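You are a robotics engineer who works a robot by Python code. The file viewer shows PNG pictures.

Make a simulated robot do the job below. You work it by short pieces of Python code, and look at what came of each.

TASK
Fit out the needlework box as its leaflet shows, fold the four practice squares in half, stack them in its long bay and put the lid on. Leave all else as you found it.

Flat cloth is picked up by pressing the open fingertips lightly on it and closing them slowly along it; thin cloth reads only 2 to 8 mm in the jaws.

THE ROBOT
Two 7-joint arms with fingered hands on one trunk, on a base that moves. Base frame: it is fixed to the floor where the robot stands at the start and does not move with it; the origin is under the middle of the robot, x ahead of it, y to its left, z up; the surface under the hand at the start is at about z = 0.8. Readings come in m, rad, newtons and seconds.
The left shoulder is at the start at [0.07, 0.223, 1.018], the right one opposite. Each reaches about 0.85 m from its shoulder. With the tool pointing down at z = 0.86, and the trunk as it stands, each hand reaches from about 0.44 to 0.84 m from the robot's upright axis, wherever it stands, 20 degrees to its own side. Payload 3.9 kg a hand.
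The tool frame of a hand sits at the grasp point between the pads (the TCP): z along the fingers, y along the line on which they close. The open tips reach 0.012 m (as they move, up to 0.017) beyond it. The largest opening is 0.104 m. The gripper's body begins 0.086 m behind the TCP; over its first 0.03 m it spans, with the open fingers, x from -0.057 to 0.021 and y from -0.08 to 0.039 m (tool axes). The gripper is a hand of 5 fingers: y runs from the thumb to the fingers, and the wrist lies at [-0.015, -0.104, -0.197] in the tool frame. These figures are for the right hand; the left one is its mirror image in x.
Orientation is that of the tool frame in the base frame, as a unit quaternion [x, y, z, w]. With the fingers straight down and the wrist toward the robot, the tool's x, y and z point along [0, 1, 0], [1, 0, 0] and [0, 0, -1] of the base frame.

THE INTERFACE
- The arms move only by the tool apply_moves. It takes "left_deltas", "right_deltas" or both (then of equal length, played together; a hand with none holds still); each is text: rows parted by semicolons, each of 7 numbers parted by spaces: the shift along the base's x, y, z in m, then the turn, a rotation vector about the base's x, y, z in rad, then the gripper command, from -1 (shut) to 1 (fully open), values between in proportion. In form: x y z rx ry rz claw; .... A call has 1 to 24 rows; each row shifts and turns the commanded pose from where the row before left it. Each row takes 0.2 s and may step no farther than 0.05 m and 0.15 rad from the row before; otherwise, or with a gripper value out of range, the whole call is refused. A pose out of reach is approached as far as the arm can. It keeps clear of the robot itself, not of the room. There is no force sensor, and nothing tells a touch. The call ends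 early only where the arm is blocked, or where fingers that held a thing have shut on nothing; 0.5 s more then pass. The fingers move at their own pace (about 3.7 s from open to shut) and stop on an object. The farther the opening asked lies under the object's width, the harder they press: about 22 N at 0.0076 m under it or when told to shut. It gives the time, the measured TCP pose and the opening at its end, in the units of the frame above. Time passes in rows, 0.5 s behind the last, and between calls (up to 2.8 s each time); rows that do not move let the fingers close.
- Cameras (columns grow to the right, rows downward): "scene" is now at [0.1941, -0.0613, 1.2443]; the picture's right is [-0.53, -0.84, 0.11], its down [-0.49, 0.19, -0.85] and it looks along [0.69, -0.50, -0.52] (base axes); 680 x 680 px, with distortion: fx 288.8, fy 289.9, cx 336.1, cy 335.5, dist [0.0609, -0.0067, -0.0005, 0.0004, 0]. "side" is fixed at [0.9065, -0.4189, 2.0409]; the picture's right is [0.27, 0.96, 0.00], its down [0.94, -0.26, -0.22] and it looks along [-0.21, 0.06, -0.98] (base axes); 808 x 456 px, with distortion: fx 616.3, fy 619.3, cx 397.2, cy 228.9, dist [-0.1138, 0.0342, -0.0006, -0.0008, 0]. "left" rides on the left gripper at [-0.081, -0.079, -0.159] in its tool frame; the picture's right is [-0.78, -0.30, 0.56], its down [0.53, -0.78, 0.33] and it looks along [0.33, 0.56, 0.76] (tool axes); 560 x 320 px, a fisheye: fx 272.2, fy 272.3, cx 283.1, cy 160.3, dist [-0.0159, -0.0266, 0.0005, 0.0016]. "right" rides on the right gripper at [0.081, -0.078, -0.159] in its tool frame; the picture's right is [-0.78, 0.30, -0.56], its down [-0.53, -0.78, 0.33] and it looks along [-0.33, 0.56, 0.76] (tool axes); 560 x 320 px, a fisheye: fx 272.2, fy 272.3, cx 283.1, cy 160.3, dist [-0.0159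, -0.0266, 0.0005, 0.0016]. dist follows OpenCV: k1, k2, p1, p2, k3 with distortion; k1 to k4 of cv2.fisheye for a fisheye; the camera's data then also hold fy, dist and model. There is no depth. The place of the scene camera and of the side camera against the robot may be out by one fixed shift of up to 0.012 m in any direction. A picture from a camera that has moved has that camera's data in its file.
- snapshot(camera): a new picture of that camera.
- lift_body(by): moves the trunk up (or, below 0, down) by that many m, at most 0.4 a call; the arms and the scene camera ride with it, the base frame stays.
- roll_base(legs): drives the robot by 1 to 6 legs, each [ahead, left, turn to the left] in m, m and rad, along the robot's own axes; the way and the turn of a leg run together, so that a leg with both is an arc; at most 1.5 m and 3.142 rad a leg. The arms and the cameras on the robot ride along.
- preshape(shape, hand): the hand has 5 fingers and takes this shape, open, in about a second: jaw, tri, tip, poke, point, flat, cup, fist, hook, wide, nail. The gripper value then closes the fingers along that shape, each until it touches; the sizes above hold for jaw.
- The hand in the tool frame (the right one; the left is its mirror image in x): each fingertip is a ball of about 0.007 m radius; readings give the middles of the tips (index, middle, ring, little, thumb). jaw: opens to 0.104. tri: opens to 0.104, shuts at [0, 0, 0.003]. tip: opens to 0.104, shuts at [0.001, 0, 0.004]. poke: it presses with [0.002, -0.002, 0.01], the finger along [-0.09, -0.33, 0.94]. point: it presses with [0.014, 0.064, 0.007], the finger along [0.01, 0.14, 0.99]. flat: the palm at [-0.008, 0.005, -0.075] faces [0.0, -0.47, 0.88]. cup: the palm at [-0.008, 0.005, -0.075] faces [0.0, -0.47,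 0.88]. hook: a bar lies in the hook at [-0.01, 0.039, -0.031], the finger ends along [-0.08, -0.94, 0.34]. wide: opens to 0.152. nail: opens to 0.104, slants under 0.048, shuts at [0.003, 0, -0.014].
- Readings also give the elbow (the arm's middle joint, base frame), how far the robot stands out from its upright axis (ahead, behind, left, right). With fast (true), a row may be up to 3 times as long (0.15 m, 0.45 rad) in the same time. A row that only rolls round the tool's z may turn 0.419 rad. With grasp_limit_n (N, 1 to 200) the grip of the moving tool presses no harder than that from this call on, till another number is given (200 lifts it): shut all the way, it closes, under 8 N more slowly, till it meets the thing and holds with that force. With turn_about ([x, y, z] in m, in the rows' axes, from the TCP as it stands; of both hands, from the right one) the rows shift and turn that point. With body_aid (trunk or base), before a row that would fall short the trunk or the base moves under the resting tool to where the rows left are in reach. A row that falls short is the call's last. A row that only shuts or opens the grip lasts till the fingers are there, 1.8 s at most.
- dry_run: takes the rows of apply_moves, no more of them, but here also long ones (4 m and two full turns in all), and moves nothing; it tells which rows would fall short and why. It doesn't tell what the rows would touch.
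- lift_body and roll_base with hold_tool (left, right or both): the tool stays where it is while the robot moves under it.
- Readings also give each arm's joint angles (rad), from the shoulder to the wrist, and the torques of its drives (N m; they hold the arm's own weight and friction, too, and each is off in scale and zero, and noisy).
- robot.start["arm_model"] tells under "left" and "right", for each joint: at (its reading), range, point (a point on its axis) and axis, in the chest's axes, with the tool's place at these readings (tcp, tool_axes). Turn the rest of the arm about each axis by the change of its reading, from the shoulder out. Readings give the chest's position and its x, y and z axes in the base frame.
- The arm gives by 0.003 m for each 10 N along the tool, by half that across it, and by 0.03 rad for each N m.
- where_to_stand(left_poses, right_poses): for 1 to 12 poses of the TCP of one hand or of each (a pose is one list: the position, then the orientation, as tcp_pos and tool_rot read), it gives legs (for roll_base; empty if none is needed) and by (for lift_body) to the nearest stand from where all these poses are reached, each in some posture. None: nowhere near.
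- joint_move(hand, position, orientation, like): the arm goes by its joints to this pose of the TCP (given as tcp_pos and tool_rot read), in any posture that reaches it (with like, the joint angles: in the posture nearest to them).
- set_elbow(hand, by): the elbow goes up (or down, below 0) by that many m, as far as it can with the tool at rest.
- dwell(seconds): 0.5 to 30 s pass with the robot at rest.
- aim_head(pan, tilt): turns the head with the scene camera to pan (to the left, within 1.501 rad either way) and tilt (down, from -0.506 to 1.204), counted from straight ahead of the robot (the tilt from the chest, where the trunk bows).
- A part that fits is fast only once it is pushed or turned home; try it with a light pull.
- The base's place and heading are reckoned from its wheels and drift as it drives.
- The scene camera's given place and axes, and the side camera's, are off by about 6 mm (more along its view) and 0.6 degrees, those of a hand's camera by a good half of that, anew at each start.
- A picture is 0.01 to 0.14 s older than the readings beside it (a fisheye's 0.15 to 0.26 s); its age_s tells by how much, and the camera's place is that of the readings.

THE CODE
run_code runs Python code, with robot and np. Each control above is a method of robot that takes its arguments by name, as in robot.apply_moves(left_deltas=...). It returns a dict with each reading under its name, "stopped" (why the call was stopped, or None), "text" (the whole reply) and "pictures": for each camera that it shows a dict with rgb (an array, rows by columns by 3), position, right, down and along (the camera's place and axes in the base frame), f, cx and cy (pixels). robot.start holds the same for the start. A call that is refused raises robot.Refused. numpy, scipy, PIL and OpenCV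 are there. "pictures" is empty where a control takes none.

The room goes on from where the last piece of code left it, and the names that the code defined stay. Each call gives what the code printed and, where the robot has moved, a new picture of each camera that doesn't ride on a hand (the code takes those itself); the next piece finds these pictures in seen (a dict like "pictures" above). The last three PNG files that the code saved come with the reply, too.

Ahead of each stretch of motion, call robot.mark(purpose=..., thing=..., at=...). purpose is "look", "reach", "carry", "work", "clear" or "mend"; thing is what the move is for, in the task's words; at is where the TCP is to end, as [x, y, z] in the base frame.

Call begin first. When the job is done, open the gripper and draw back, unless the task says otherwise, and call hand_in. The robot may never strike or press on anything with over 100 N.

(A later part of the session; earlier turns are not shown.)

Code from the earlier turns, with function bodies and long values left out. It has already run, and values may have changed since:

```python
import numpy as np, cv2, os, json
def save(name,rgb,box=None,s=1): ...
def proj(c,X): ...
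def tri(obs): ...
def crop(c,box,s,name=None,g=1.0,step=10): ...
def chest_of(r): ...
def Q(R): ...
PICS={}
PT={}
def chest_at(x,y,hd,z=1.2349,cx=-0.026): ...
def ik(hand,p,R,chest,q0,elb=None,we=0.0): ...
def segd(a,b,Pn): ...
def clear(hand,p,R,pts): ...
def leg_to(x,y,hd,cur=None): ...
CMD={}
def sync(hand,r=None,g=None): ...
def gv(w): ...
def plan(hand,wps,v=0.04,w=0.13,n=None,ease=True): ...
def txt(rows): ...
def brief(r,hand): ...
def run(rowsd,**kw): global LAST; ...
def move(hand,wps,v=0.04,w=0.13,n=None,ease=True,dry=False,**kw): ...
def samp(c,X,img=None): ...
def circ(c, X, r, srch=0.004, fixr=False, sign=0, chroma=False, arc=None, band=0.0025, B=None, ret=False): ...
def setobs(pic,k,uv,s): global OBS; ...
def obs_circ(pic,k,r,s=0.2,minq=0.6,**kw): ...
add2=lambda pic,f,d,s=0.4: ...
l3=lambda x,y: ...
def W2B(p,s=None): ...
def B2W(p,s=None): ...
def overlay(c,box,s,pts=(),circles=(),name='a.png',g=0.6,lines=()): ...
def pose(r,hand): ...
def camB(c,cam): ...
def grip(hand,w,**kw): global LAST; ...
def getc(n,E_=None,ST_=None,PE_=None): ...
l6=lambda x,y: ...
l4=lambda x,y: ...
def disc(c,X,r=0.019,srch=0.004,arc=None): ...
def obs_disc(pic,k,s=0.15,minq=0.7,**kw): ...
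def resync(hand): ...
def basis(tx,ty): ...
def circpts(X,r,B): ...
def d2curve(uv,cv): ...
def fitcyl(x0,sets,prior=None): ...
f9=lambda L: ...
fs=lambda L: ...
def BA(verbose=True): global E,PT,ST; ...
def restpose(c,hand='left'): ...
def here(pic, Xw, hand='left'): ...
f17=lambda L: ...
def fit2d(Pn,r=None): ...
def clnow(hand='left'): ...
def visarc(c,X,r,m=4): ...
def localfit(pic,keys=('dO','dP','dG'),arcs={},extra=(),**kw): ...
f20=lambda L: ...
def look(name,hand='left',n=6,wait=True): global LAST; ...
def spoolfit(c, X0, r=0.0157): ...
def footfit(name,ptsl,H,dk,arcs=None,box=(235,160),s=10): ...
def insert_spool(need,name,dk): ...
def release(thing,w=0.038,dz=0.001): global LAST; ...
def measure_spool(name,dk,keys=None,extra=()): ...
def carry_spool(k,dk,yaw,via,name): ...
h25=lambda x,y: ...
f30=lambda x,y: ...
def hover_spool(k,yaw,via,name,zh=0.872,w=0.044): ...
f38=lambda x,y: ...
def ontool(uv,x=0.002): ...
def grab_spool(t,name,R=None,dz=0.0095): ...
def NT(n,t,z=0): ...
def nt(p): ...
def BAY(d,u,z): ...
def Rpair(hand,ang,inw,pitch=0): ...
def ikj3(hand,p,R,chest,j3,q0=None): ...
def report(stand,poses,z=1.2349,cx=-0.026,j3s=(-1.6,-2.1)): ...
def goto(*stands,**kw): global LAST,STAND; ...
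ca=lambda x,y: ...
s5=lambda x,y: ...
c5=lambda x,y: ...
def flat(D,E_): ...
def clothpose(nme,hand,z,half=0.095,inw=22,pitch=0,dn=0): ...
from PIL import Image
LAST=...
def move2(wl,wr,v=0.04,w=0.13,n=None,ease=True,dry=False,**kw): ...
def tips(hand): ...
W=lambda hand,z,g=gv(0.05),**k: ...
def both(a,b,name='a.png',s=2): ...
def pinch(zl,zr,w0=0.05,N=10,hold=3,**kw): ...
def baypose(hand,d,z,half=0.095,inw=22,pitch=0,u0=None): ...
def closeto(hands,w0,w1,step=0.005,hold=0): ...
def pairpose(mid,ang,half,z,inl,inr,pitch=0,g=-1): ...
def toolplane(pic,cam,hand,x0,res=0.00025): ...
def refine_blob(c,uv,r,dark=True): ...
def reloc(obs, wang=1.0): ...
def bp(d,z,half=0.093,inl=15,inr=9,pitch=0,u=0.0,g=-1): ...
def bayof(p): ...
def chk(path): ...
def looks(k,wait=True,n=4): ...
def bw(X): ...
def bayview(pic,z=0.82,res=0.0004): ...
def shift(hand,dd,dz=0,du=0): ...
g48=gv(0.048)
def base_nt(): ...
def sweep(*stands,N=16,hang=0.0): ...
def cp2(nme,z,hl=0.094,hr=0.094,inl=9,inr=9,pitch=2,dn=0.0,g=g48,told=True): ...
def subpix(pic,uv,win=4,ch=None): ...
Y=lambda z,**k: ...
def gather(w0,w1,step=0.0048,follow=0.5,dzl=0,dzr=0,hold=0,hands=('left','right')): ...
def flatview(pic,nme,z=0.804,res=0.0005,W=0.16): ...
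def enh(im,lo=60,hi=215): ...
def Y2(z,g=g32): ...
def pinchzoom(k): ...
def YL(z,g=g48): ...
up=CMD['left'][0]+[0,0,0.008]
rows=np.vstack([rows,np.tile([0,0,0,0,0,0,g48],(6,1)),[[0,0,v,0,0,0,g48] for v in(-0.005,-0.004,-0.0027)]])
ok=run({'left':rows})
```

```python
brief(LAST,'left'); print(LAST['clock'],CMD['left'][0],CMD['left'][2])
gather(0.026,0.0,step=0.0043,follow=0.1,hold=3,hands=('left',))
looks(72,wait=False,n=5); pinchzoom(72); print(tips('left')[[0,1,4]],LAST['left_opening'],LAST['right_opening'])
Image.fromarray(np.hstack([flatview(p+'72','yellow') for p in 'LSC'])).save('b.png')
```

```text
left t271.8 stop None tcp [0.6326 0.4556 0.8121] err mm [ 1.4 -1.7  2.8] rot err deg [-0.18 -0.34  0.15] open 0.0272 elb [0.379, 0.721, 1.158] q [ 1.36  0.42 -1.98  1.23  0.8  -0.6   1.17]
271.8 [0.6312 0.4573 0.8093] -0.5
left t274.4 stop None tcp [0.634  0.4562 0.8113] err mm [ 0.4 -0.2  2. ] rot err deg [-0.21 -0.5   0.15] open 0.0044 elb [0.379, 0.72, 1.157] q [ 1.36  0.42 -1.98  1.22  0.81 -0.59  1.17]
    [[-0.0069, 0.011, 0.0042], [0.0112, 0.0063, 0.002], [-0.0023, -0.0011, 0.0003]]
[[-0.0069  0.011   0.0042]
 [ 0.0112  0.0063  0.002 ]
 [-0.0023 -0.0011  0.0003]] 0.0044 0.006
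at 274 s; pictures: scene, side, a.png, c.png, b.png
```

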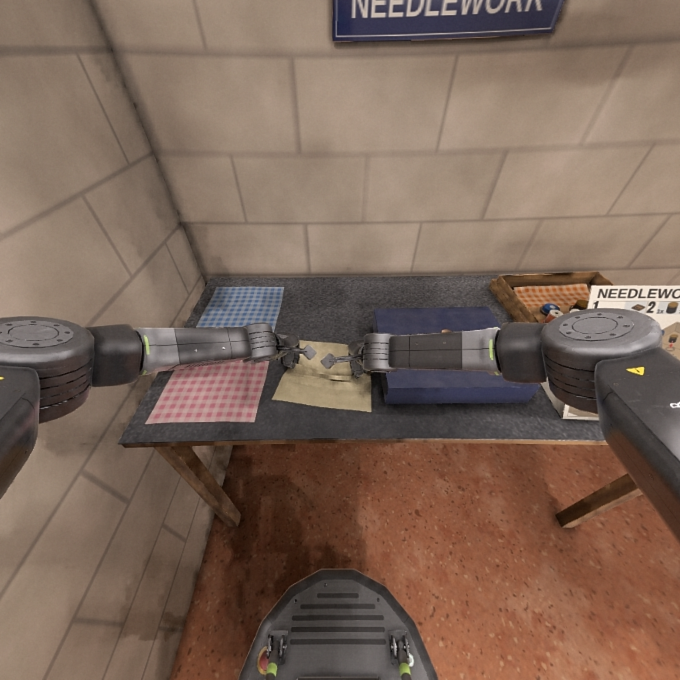

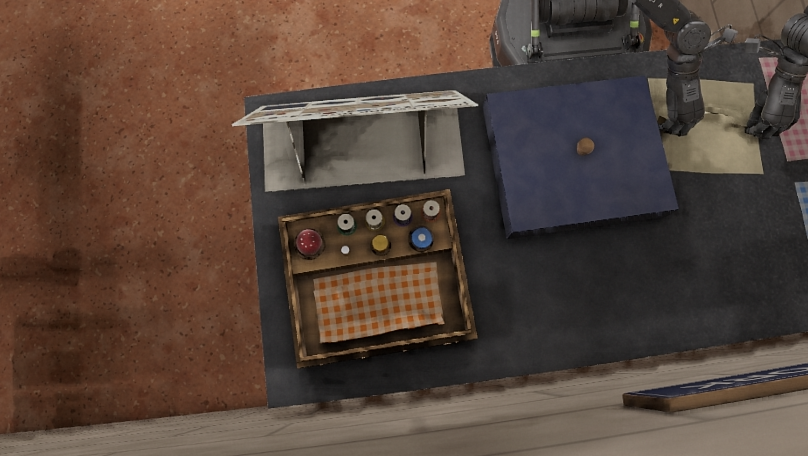

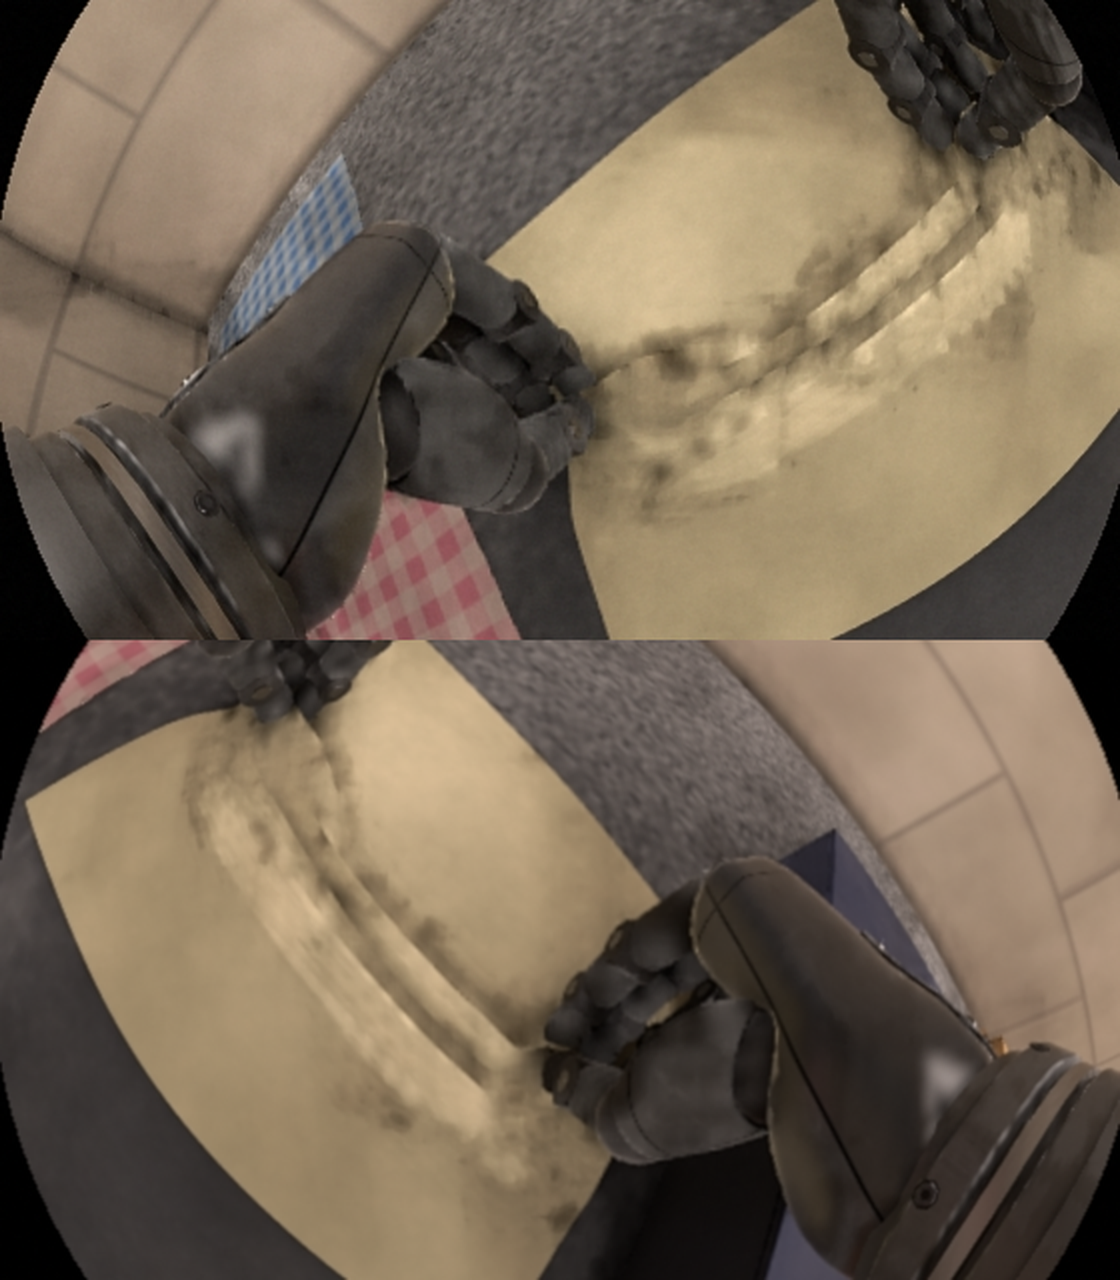

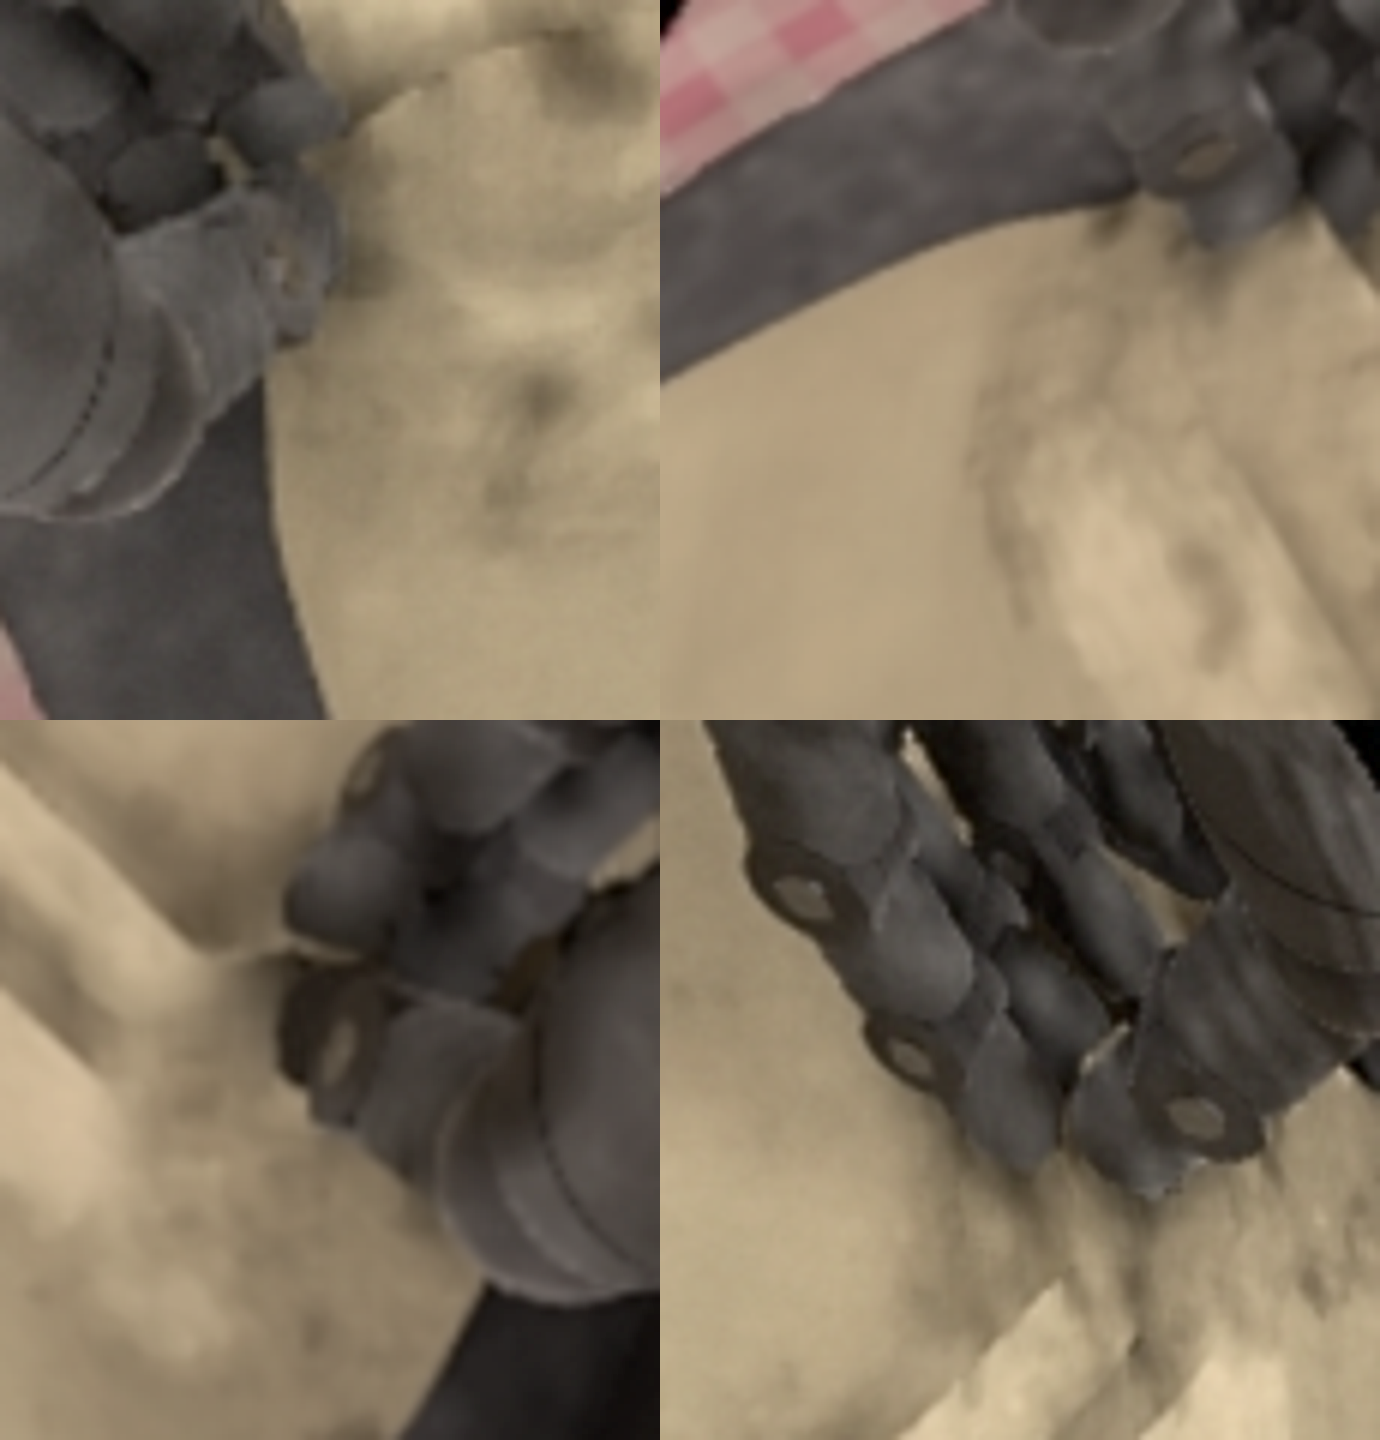

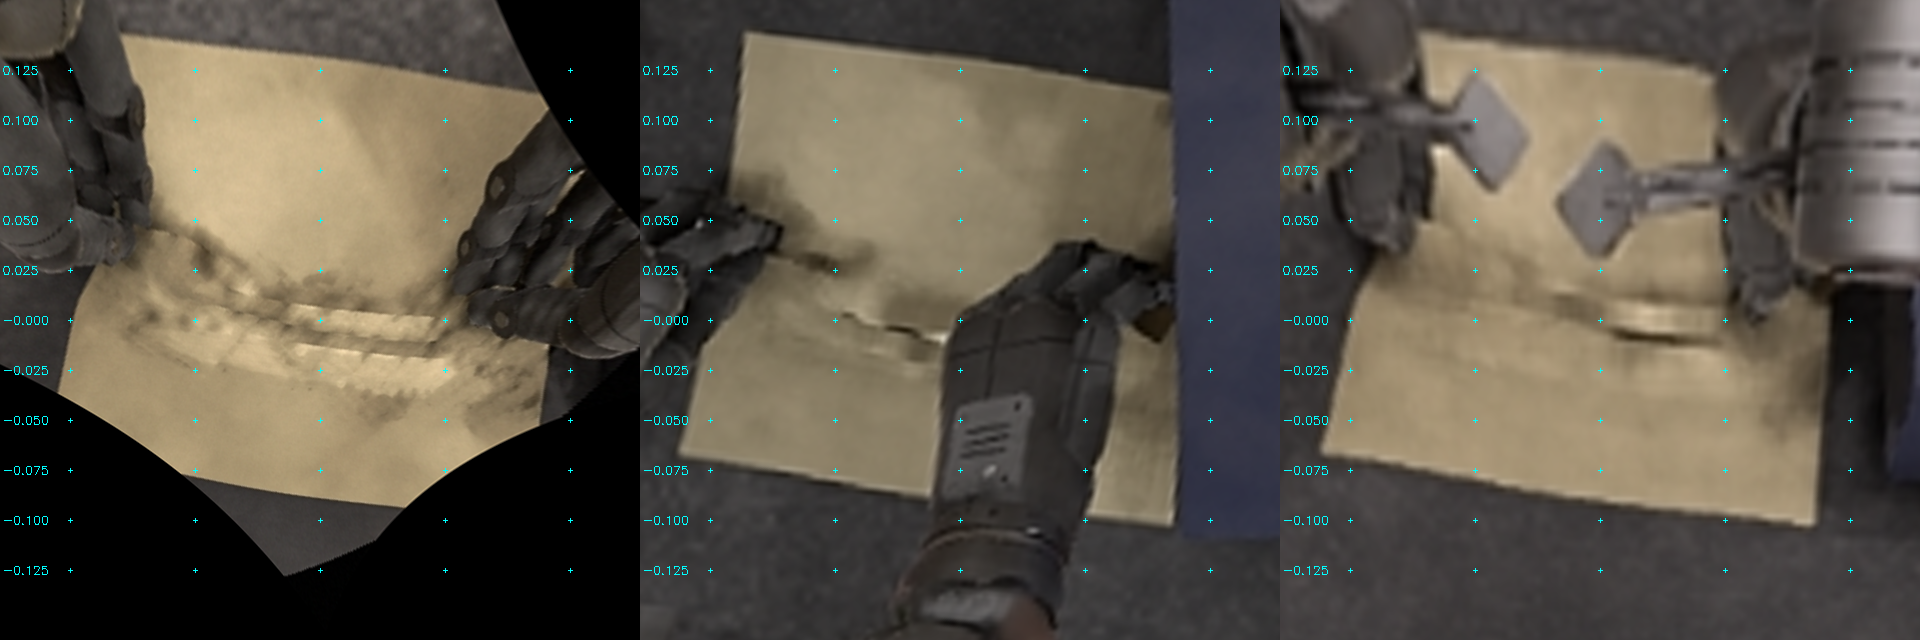

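```python
sync('left'); sync('right'); CMD['left'][2]=-1; CMD['right'][2]=-1
pl=CMD['left'][0].copy(); pr=CMD['right'][0].copy(); mid=(pl+pr)/2; dv=(pl-pr); dv[2]=0; ang=np.degrees(np.arctan2(-dv[0],dv[1])); hf=np.linalg.norm(dv)/2; print(mid,hf,ang)
robot.mark(purpose='work',thing='yellow practice square',at=[float(mid[0]+0.02),float(mid[1]+0.09),1.04])
A=pairpose(mid,ang,hf,0.835,2.6,19.4,1.5); B=pairpose(mid+[0,0.004,0],ang+3,hf+0.001,0.91,5,18,1); Cc=pairpose(mid+[0.01,0.004,0],-8.5,hf+0.002,1.04,8,16,0)
move2([A[0],B[0],Cc[0]],[A[1],B[1],Cc[1]],v=0.018)
looks(73,n=6); brief(LAST,'left'); brief(LAST,'right'); save('b.png',PICS['C73']['c']['rgb'],(255,270,400,365),9)
```

```text
[0.605  0.3715 0.8114] 0.0894635400596243 -18.88050617190629
left t277.9 stop None tcp [0.6286 0.4654 1.0374] err mm [ 0.  -0.6 -2.6] rot err deg [ 0.07  0.48 -0.08] open 0.0016 elb [0.371, 0.761, 1.288] q [ 1.8   0.55 -1.9   1.5   1.24 -0.96  1.  ]
right t277.9 stop None tcp [0.6023 0.2851 1.0395] err mm [ 0.8  0.  -0.5] rot err deg [ 0.09 -0.08  0.04] open 0.006 elb [0.275, 0.056, 1.28] q [ 1.75  0.4  -1.83  1.4   1.28 -0.93  0.86]
left t278.6 stop None tcp [0.6285 0.4656 1.0381] err mm [-0.1 -0.4 -1.9] rot err deg [ 0.07  0.48 -0.08] open 0.0016 elb [0.371, 0.761, 1.289] q [ 1.8   0.55 -1.9   1.5   1.24 -0.96  0.99]
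right t278.6 stop None tcp [0.6022 0.2848 1.0394] err mm [ 0.7 -0.3 -0.6] rot err deg [ 0.09 -0.08  0.04] open 0.006 elb [0.275, 0.056, 1.28] q [ 1.75  0.4  -1.83  1.4   1.28 -0.93  0.86]
at 286 s; pictures: scene, side, a.png, b.png
```

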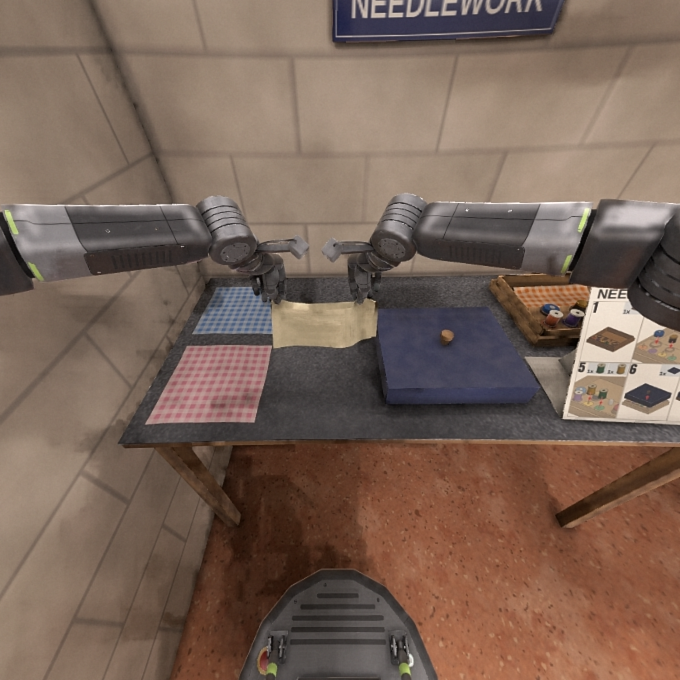

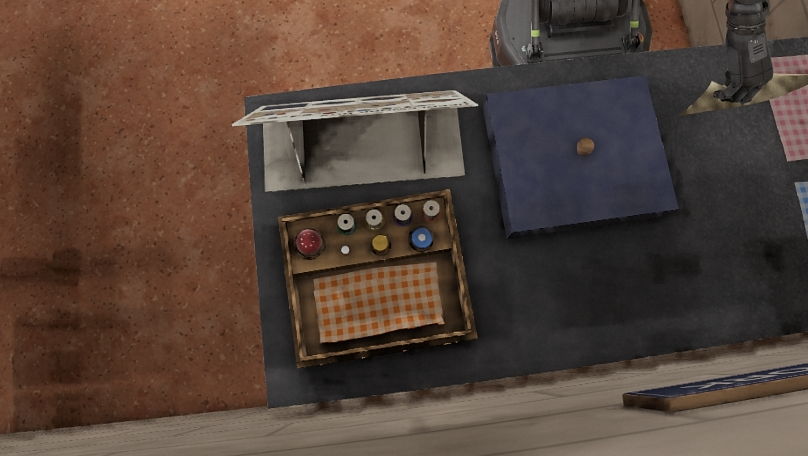

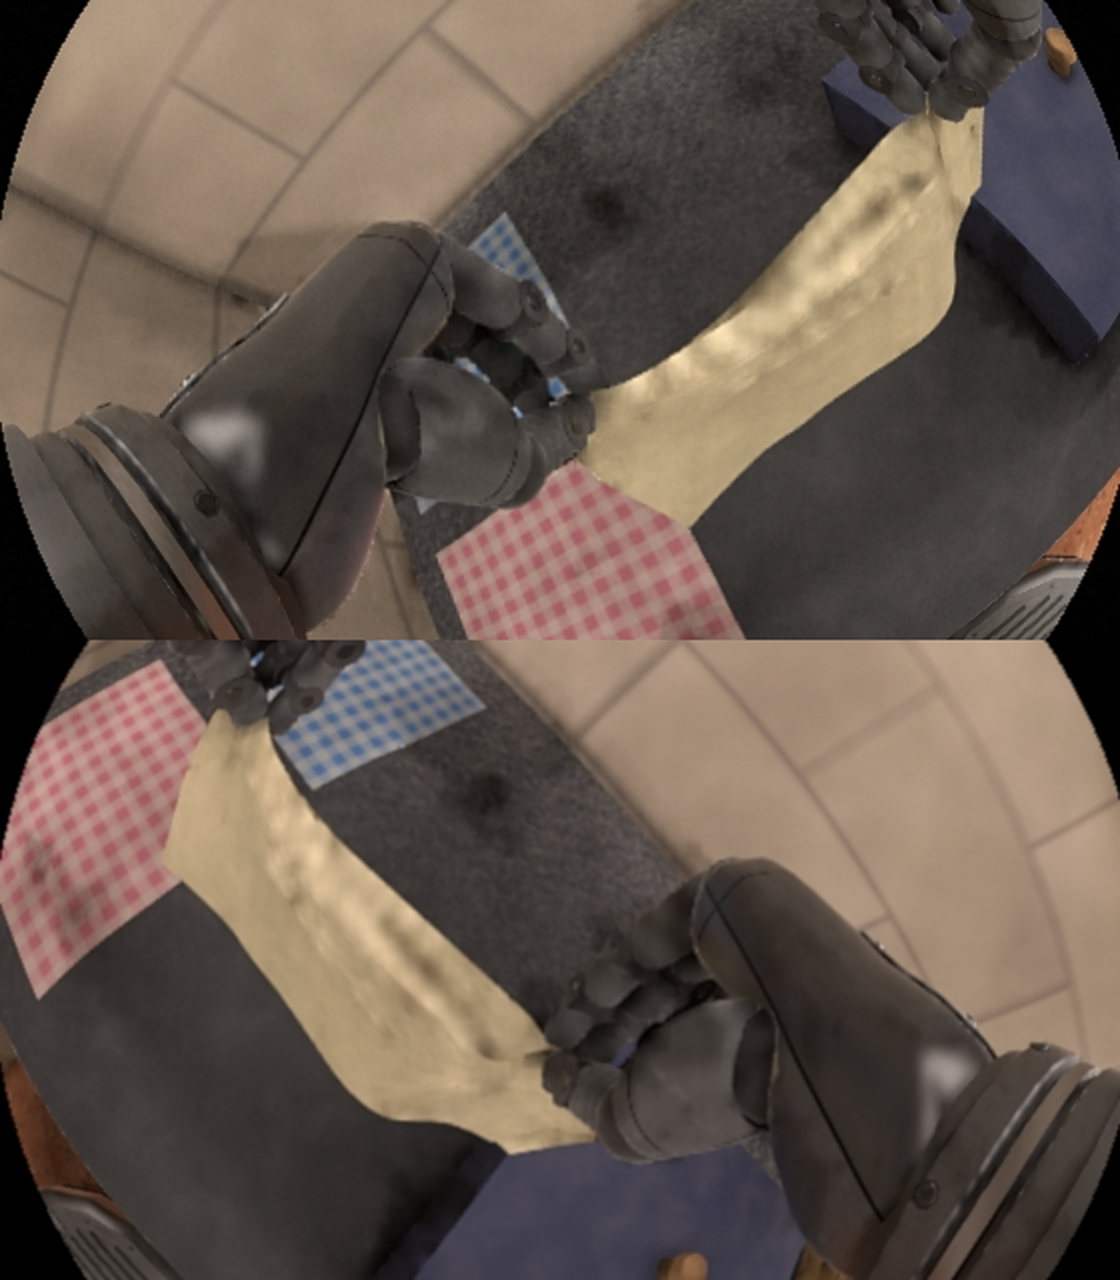

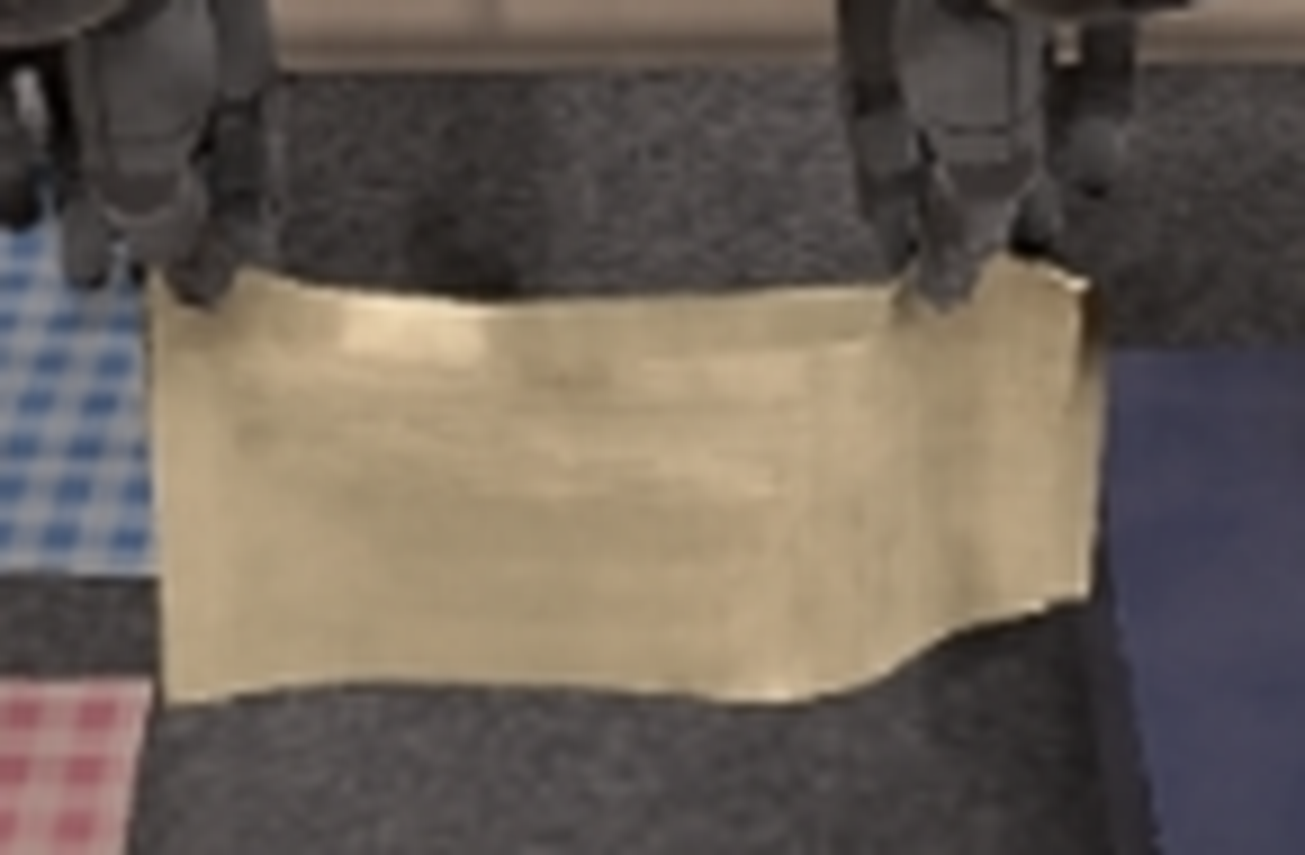

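```python
sweep((0.232,-0.21,-9),hang=0.13)
robot.mark(purpose='carry',thing='yellow practice square',at=[float(x) for x in baypose('left',0.04,0.85)[0]])
goto((0.232,-0.21,-9)); CMD['left'][2]=-1; CMD['right'][2]=-1
brief(LAST,'left'); brief(LAST,'right')
looks(74,n=5)
def reloc_box(k):
    ob=[]
    for pn in('L%d'%k,'C%d'%k):
        for nm in(('sO','sP','tp') if pn[0]=='L' else ('sO','sP','sY','sG','tp')):
            uv=proj(getc(pn),PT[nm]); print(pn,nm,np.round(uv,1))
reloc_box(74)
```

```text
min: left-leaf 0.181 wall 0.078 back wall 0.129 right-leaf 0.112
legs [[0.2923, -0.6438, -0.0032]] stop None t 290.9 at n,t [ 0.2207 -0.1968] -9.333739213105666 stand 5 [0.66, 0.34, 0.46, 0.41]
left t290.9 stop None tcp [ 0.8039 -0.2053  1.0375] err mm [0. 0. 0.] rot err deg [0. 0. 0.] open 0.0016 elb [0.548, 0.092, 1.288] q [ 1.8   0.55 -1.9   1.5   1.24 -0.96  0.99]
right t290.9 stop None tcp [ 0.7765 -0.3857  1.0391] err mm [0. 0. 0.] rot err deg [0. 0. 0.] open 0.006 elb [0.447, -0.612, 1.28] q [ 1.75  0.4  -1.83  1.4   1.28 -0.93  0.86]
L74 sO [497.1 281.3]
L74 sP [531.5 244.9]
L74 tp [489.5 232.4]
C74 sO [325.6 399.7]
C74 sP [351.3 398.6]
C74 sY [377.1 397.2]
C74 sG [402.2 396.2]
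C74 tp [336.7 385.1]
at 298 s; pictures: scene, side, a.png
```

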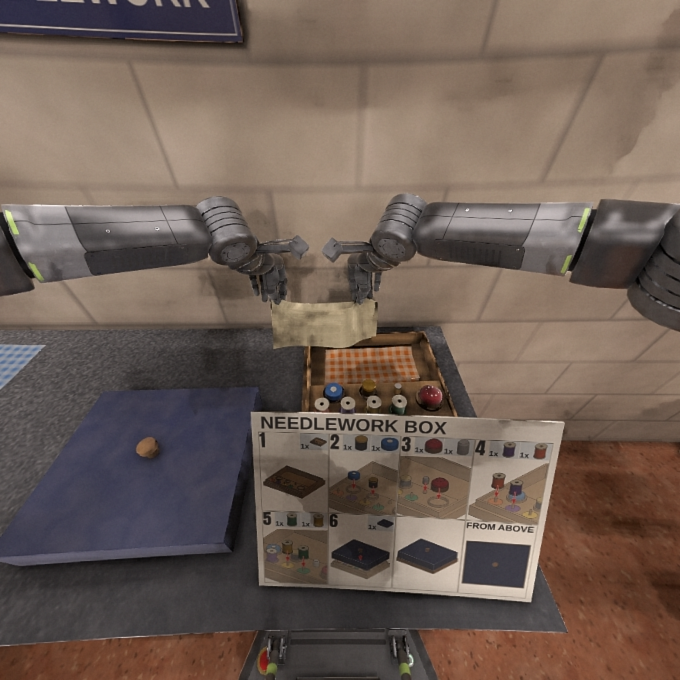

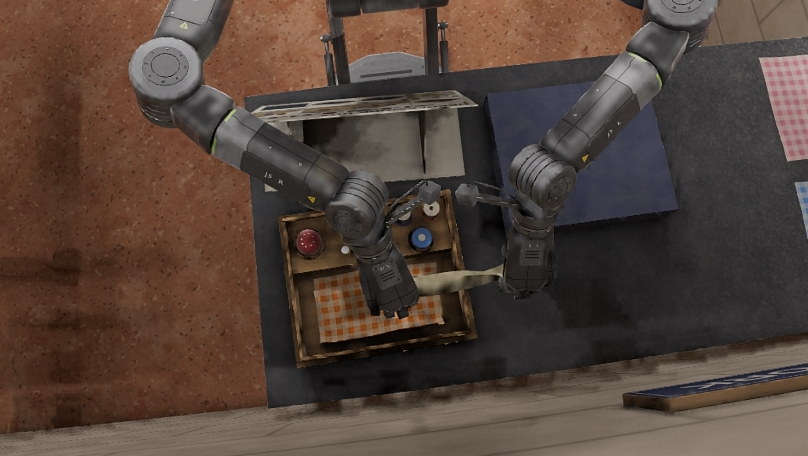

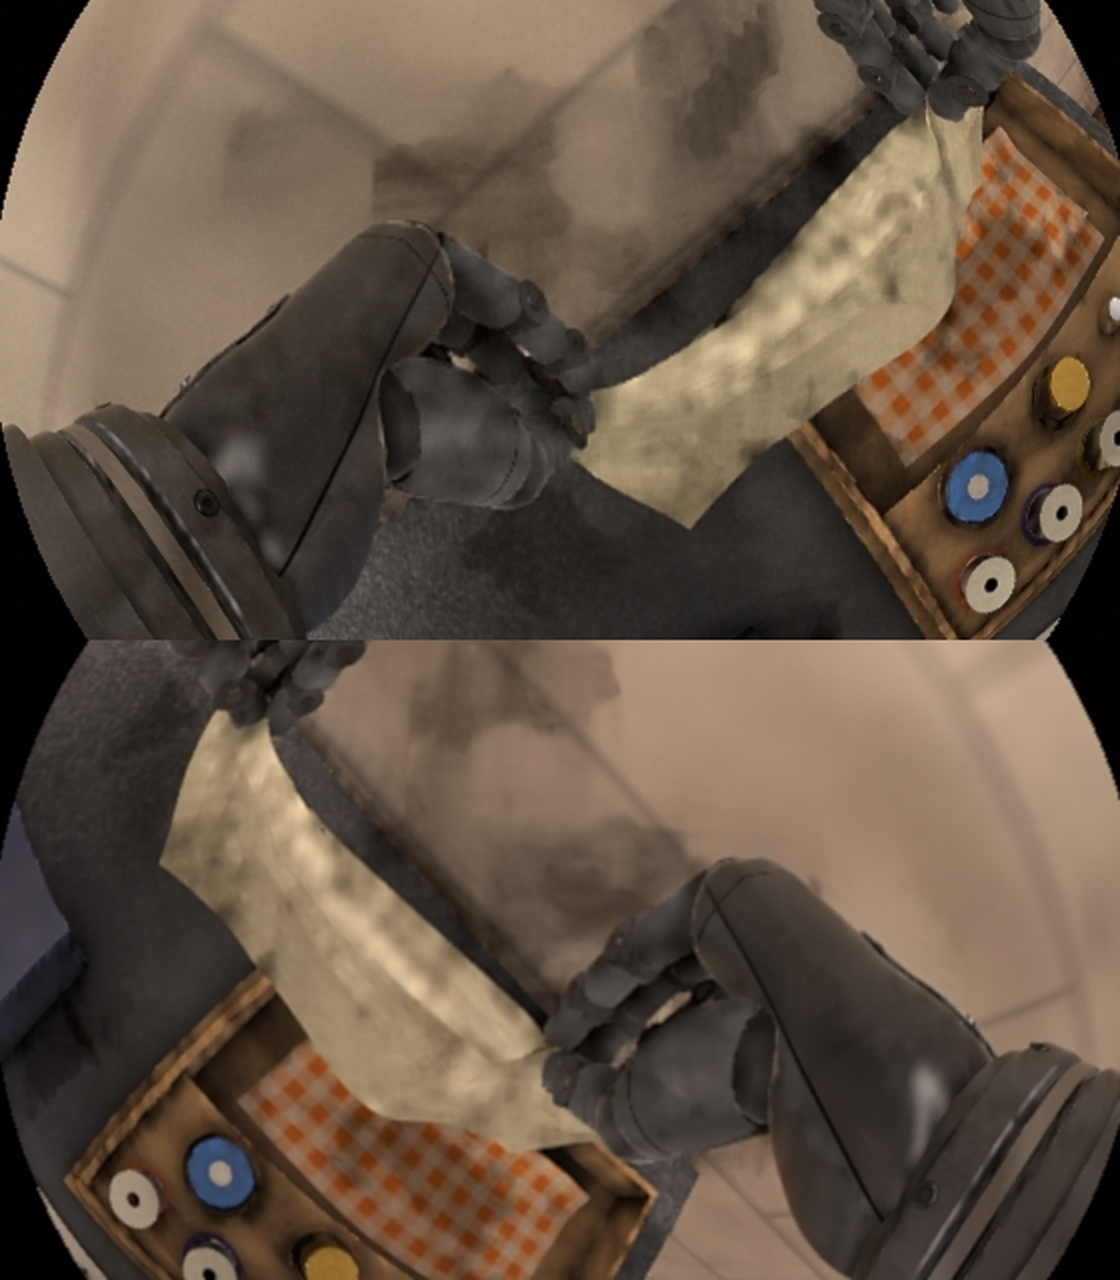

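```python
def reloc_box(k,guess):
    ob=[]
    for pn,items in guess.items():
        for nm,uv in items.items():
            u2=refine_blob(PICS[pn]['c'],uv,(6 if nm=='tp' else 5.5) if pn[0]!='C' else 3.2,dark=nm!='tp'); ob.append((pn,PT[nm],u2))
    reloc(ob)
reloc_box(74,{'L74':dict(sO=(495.5,292.2),sP=(530.7,256.5),tp=(488,243.2)),'C74':dict(sO=(322,403.5),sP=(348,403),sY=(374,402),sG=(399.5,401.5),tp=(333.5,388.5))})
cs,cl,cr,sd=[getc(p+'74') for p in 'CLRS']
print('TCP',bayof(LAST['left_tcp_pos']),bayof(LAST['right_tcp_pos']))
for nm,ob in dict(nearL=[(cs,(273.3,347.7)),(cl,(345.3,264.5)),(cr,(79.7,111))],wave=[(cs,(341,348)),(cl,(471,163)),(cr,(186,235))],nearR=[(cs,(375.5,336)),(cl,(490.5,93)),(cr,(255,257))]).items():
    X,e=tri(ob); print(nm,bw(X),e)
save('a.png',PICS['S74']['c']['rgb'],(350,240,570,340),6)
```

```text
stand 5 corr [ 0.0072 -0.0106  0.0027] -> [ 0.0049 -0.0064  0.0148] res [-0.3  0.3 -0.1  0.2 -0.   0.2  0.5  0.   0.4 -0.1  0.2 -0.2  0.1 -0.4
  0.4 -0.1]
TCP [0.0938 0.2168 1.0376] [0.0891 0.0345 1.0393]
nearL [0.0584 0.2371 0.9263] [0.0013, 0.0017, 0.0017]
wave [0.0542 0.0691 0.9233] [0.0085, 0.0024, 0.0098]
nearR [ 0.0894 -0.012   0.923 ] [0.0015, 0.0018, 0.0031]
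at 298 s; pictures: a.png
```

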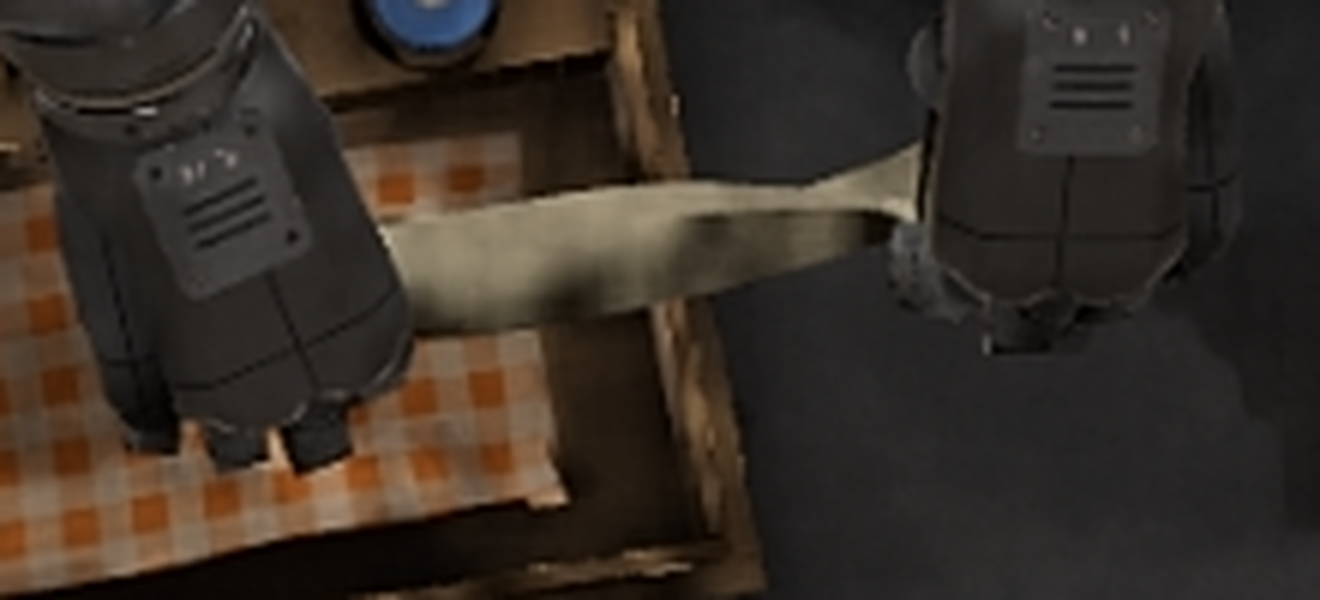

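```python
def by(d,z,pitch=3,g=-1,u=0.008): return bp(d,z,half=0.0912,inl=8,inr=16,pitch=pitch,u=u,g=g)
path=[by(0.16,1.025,6,u=0.04),by(0.203,0.99,8),by(0.203,0.958,8),by(0.168,0.942,7),by(0.128,0.918,5),by(0.09,0.893,4),by(0.06,0.87,3),by(0.032,0.848,3)]
chk(path); print(LAST['trunk travel left (down, up)'],[np.round(nt(B2W(P[0][0]))[0],3) for P in path[1:3]])
move2([P[0] for P in path],[P[1] for P in path],v=0.022,dry=True)
ch=chest_of(LAST)
for j3 in(-1.85,-2.0,-2.15,-2.3):
    P=path[-1][1]; q,e,pts=ikj3('right',P[0],P[1],ch,j3,np.array(LAST['right_joint angles'])); print(j3,np.round(pts[3],3),{k:round(float(v),3) for k,v in clear('right',B2W(P[0]),P[1],[B2W(x) for x in pts]).items()})
```

```text
left ['e0.000 c0.175', 'e0.000 c0.127', 'e0.000 c0.108', 'e0.000 c0.114', 'e0.000 c0.100', 'e0.000 c0.077', 'e0.000 c0.056', 'e0.000 c0.032'] [ 1.37  0.27 -1.9   1.47  0.63 -1.03  1.53]
right ['e0.000 c0.130', 'e0.000 c0.101', 'e0.000 c0.084', 'e0.000 c0.088', 'e0.000 c0.084', 'e0.000 c0.064', 'e0.000 c0.044', 'e0.000 c0.021'] [ 1.34  0.73 -1.83  1.57  0.74 -0.65  0.99]
[-0.346, 0.046] [np.float64(0.946), np.float64(0.946)]
22 every row is in reach
left fingertips at the last pose, as now bent (base frame): [[0.735, -0.325, 0.844], [0.735, -0.304, 0.846], [0.737, -0.288, 0.849], [0.743, -0.273, 0.861], [0.727, -0.315, 0.848]]
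right fingertips at the last pose, as now bent (base frame): [[0.714, -0.488, 0.846], [0.715, -0.504, 0.846], [0.715, -0.521, 0.848], [0.717, -0.535, 0.861], [0.699, -0.495, 0.847]]
-1.85 [ 0.378 -0.694  1.169] {'up': 0.097, 'fore': 0.022, 'hand': 0.102, 'cam': 0.118}
-2.0 [ 0.388 -0.689  1.19 ] {'up': 0.105, 'fore': 0.032, 'hand': 0.102, 'cam': 0.118}
-2.15 [ 0.4   -0.681  1.212] {'up': 0.114, 'fore': 0.042, 'hand': 0.102, 'cam': 0.118}
-2.3 [ 0.412 -0.669  1.234] {'up': 0.124, 'fore': 0.051, 'hand': 0.102, 'cam': 0.118}
at 301 s; pictures: scene, side
```

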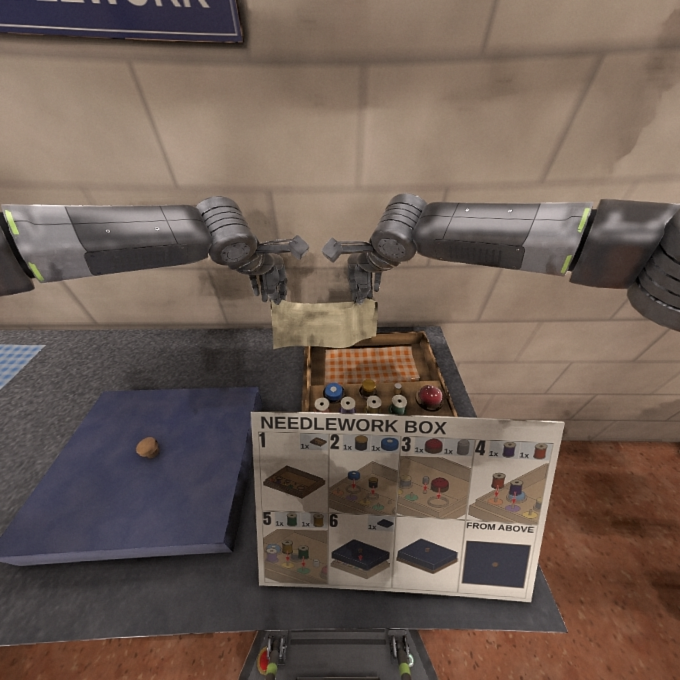

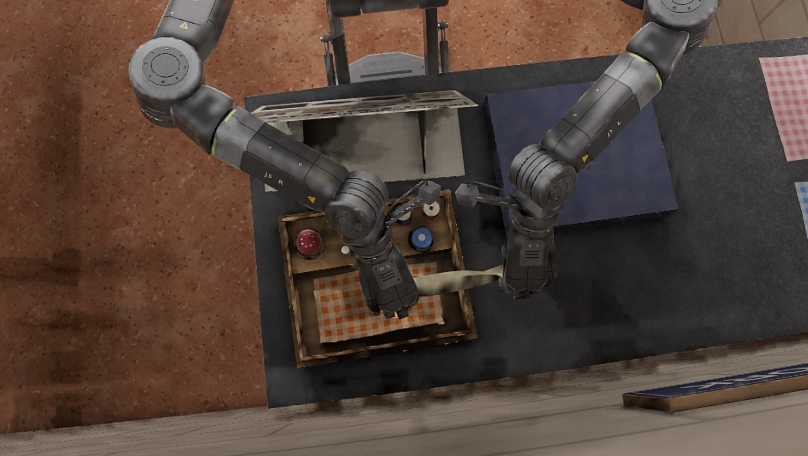

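```python
move2([P[0] for P in path[:6]],[P[1] for P in path[:6]],v=0.016); clnow('left'); clnow('right')
looks(75,wait=False,n=3); save('b.png',PICS['S75']['c']['rgb'],(260,190,500,400),5)
```

```text
left t308.6 stop None tcp [ 0.7849 -0.321   0.8932] err mm [-0.4  0.1  0.2] rot err deg [ 0.09 -0.39 -0.21] open 0.0016 elb [0.57, -0.021, 1.207] q [ 1.53  0.2  -2.    1.3   0.83 -0.88  1.45]
right t308.6 stop None tcp [ 0.7627 -0.5015  0.8933] err mm [0.1 0.6 0.3] rot err deg [ 0.17 -0.28  0.17] open 0.006 elb [0.404, -0.673, 1.196] q [ 1.47  0.63 -1.89  1.39  0.99 -0.6   0.82]
   clear {'up': 0.143, 'fore': 0.075, 'hand': 0.12, 'cam': 0.156}
   clear {'up': 0.1, 'fore': 0.058, 'hand': 0.142, 'cam': 0.151}
at 312 s; pictures: scene, side, a.png, b.png
```

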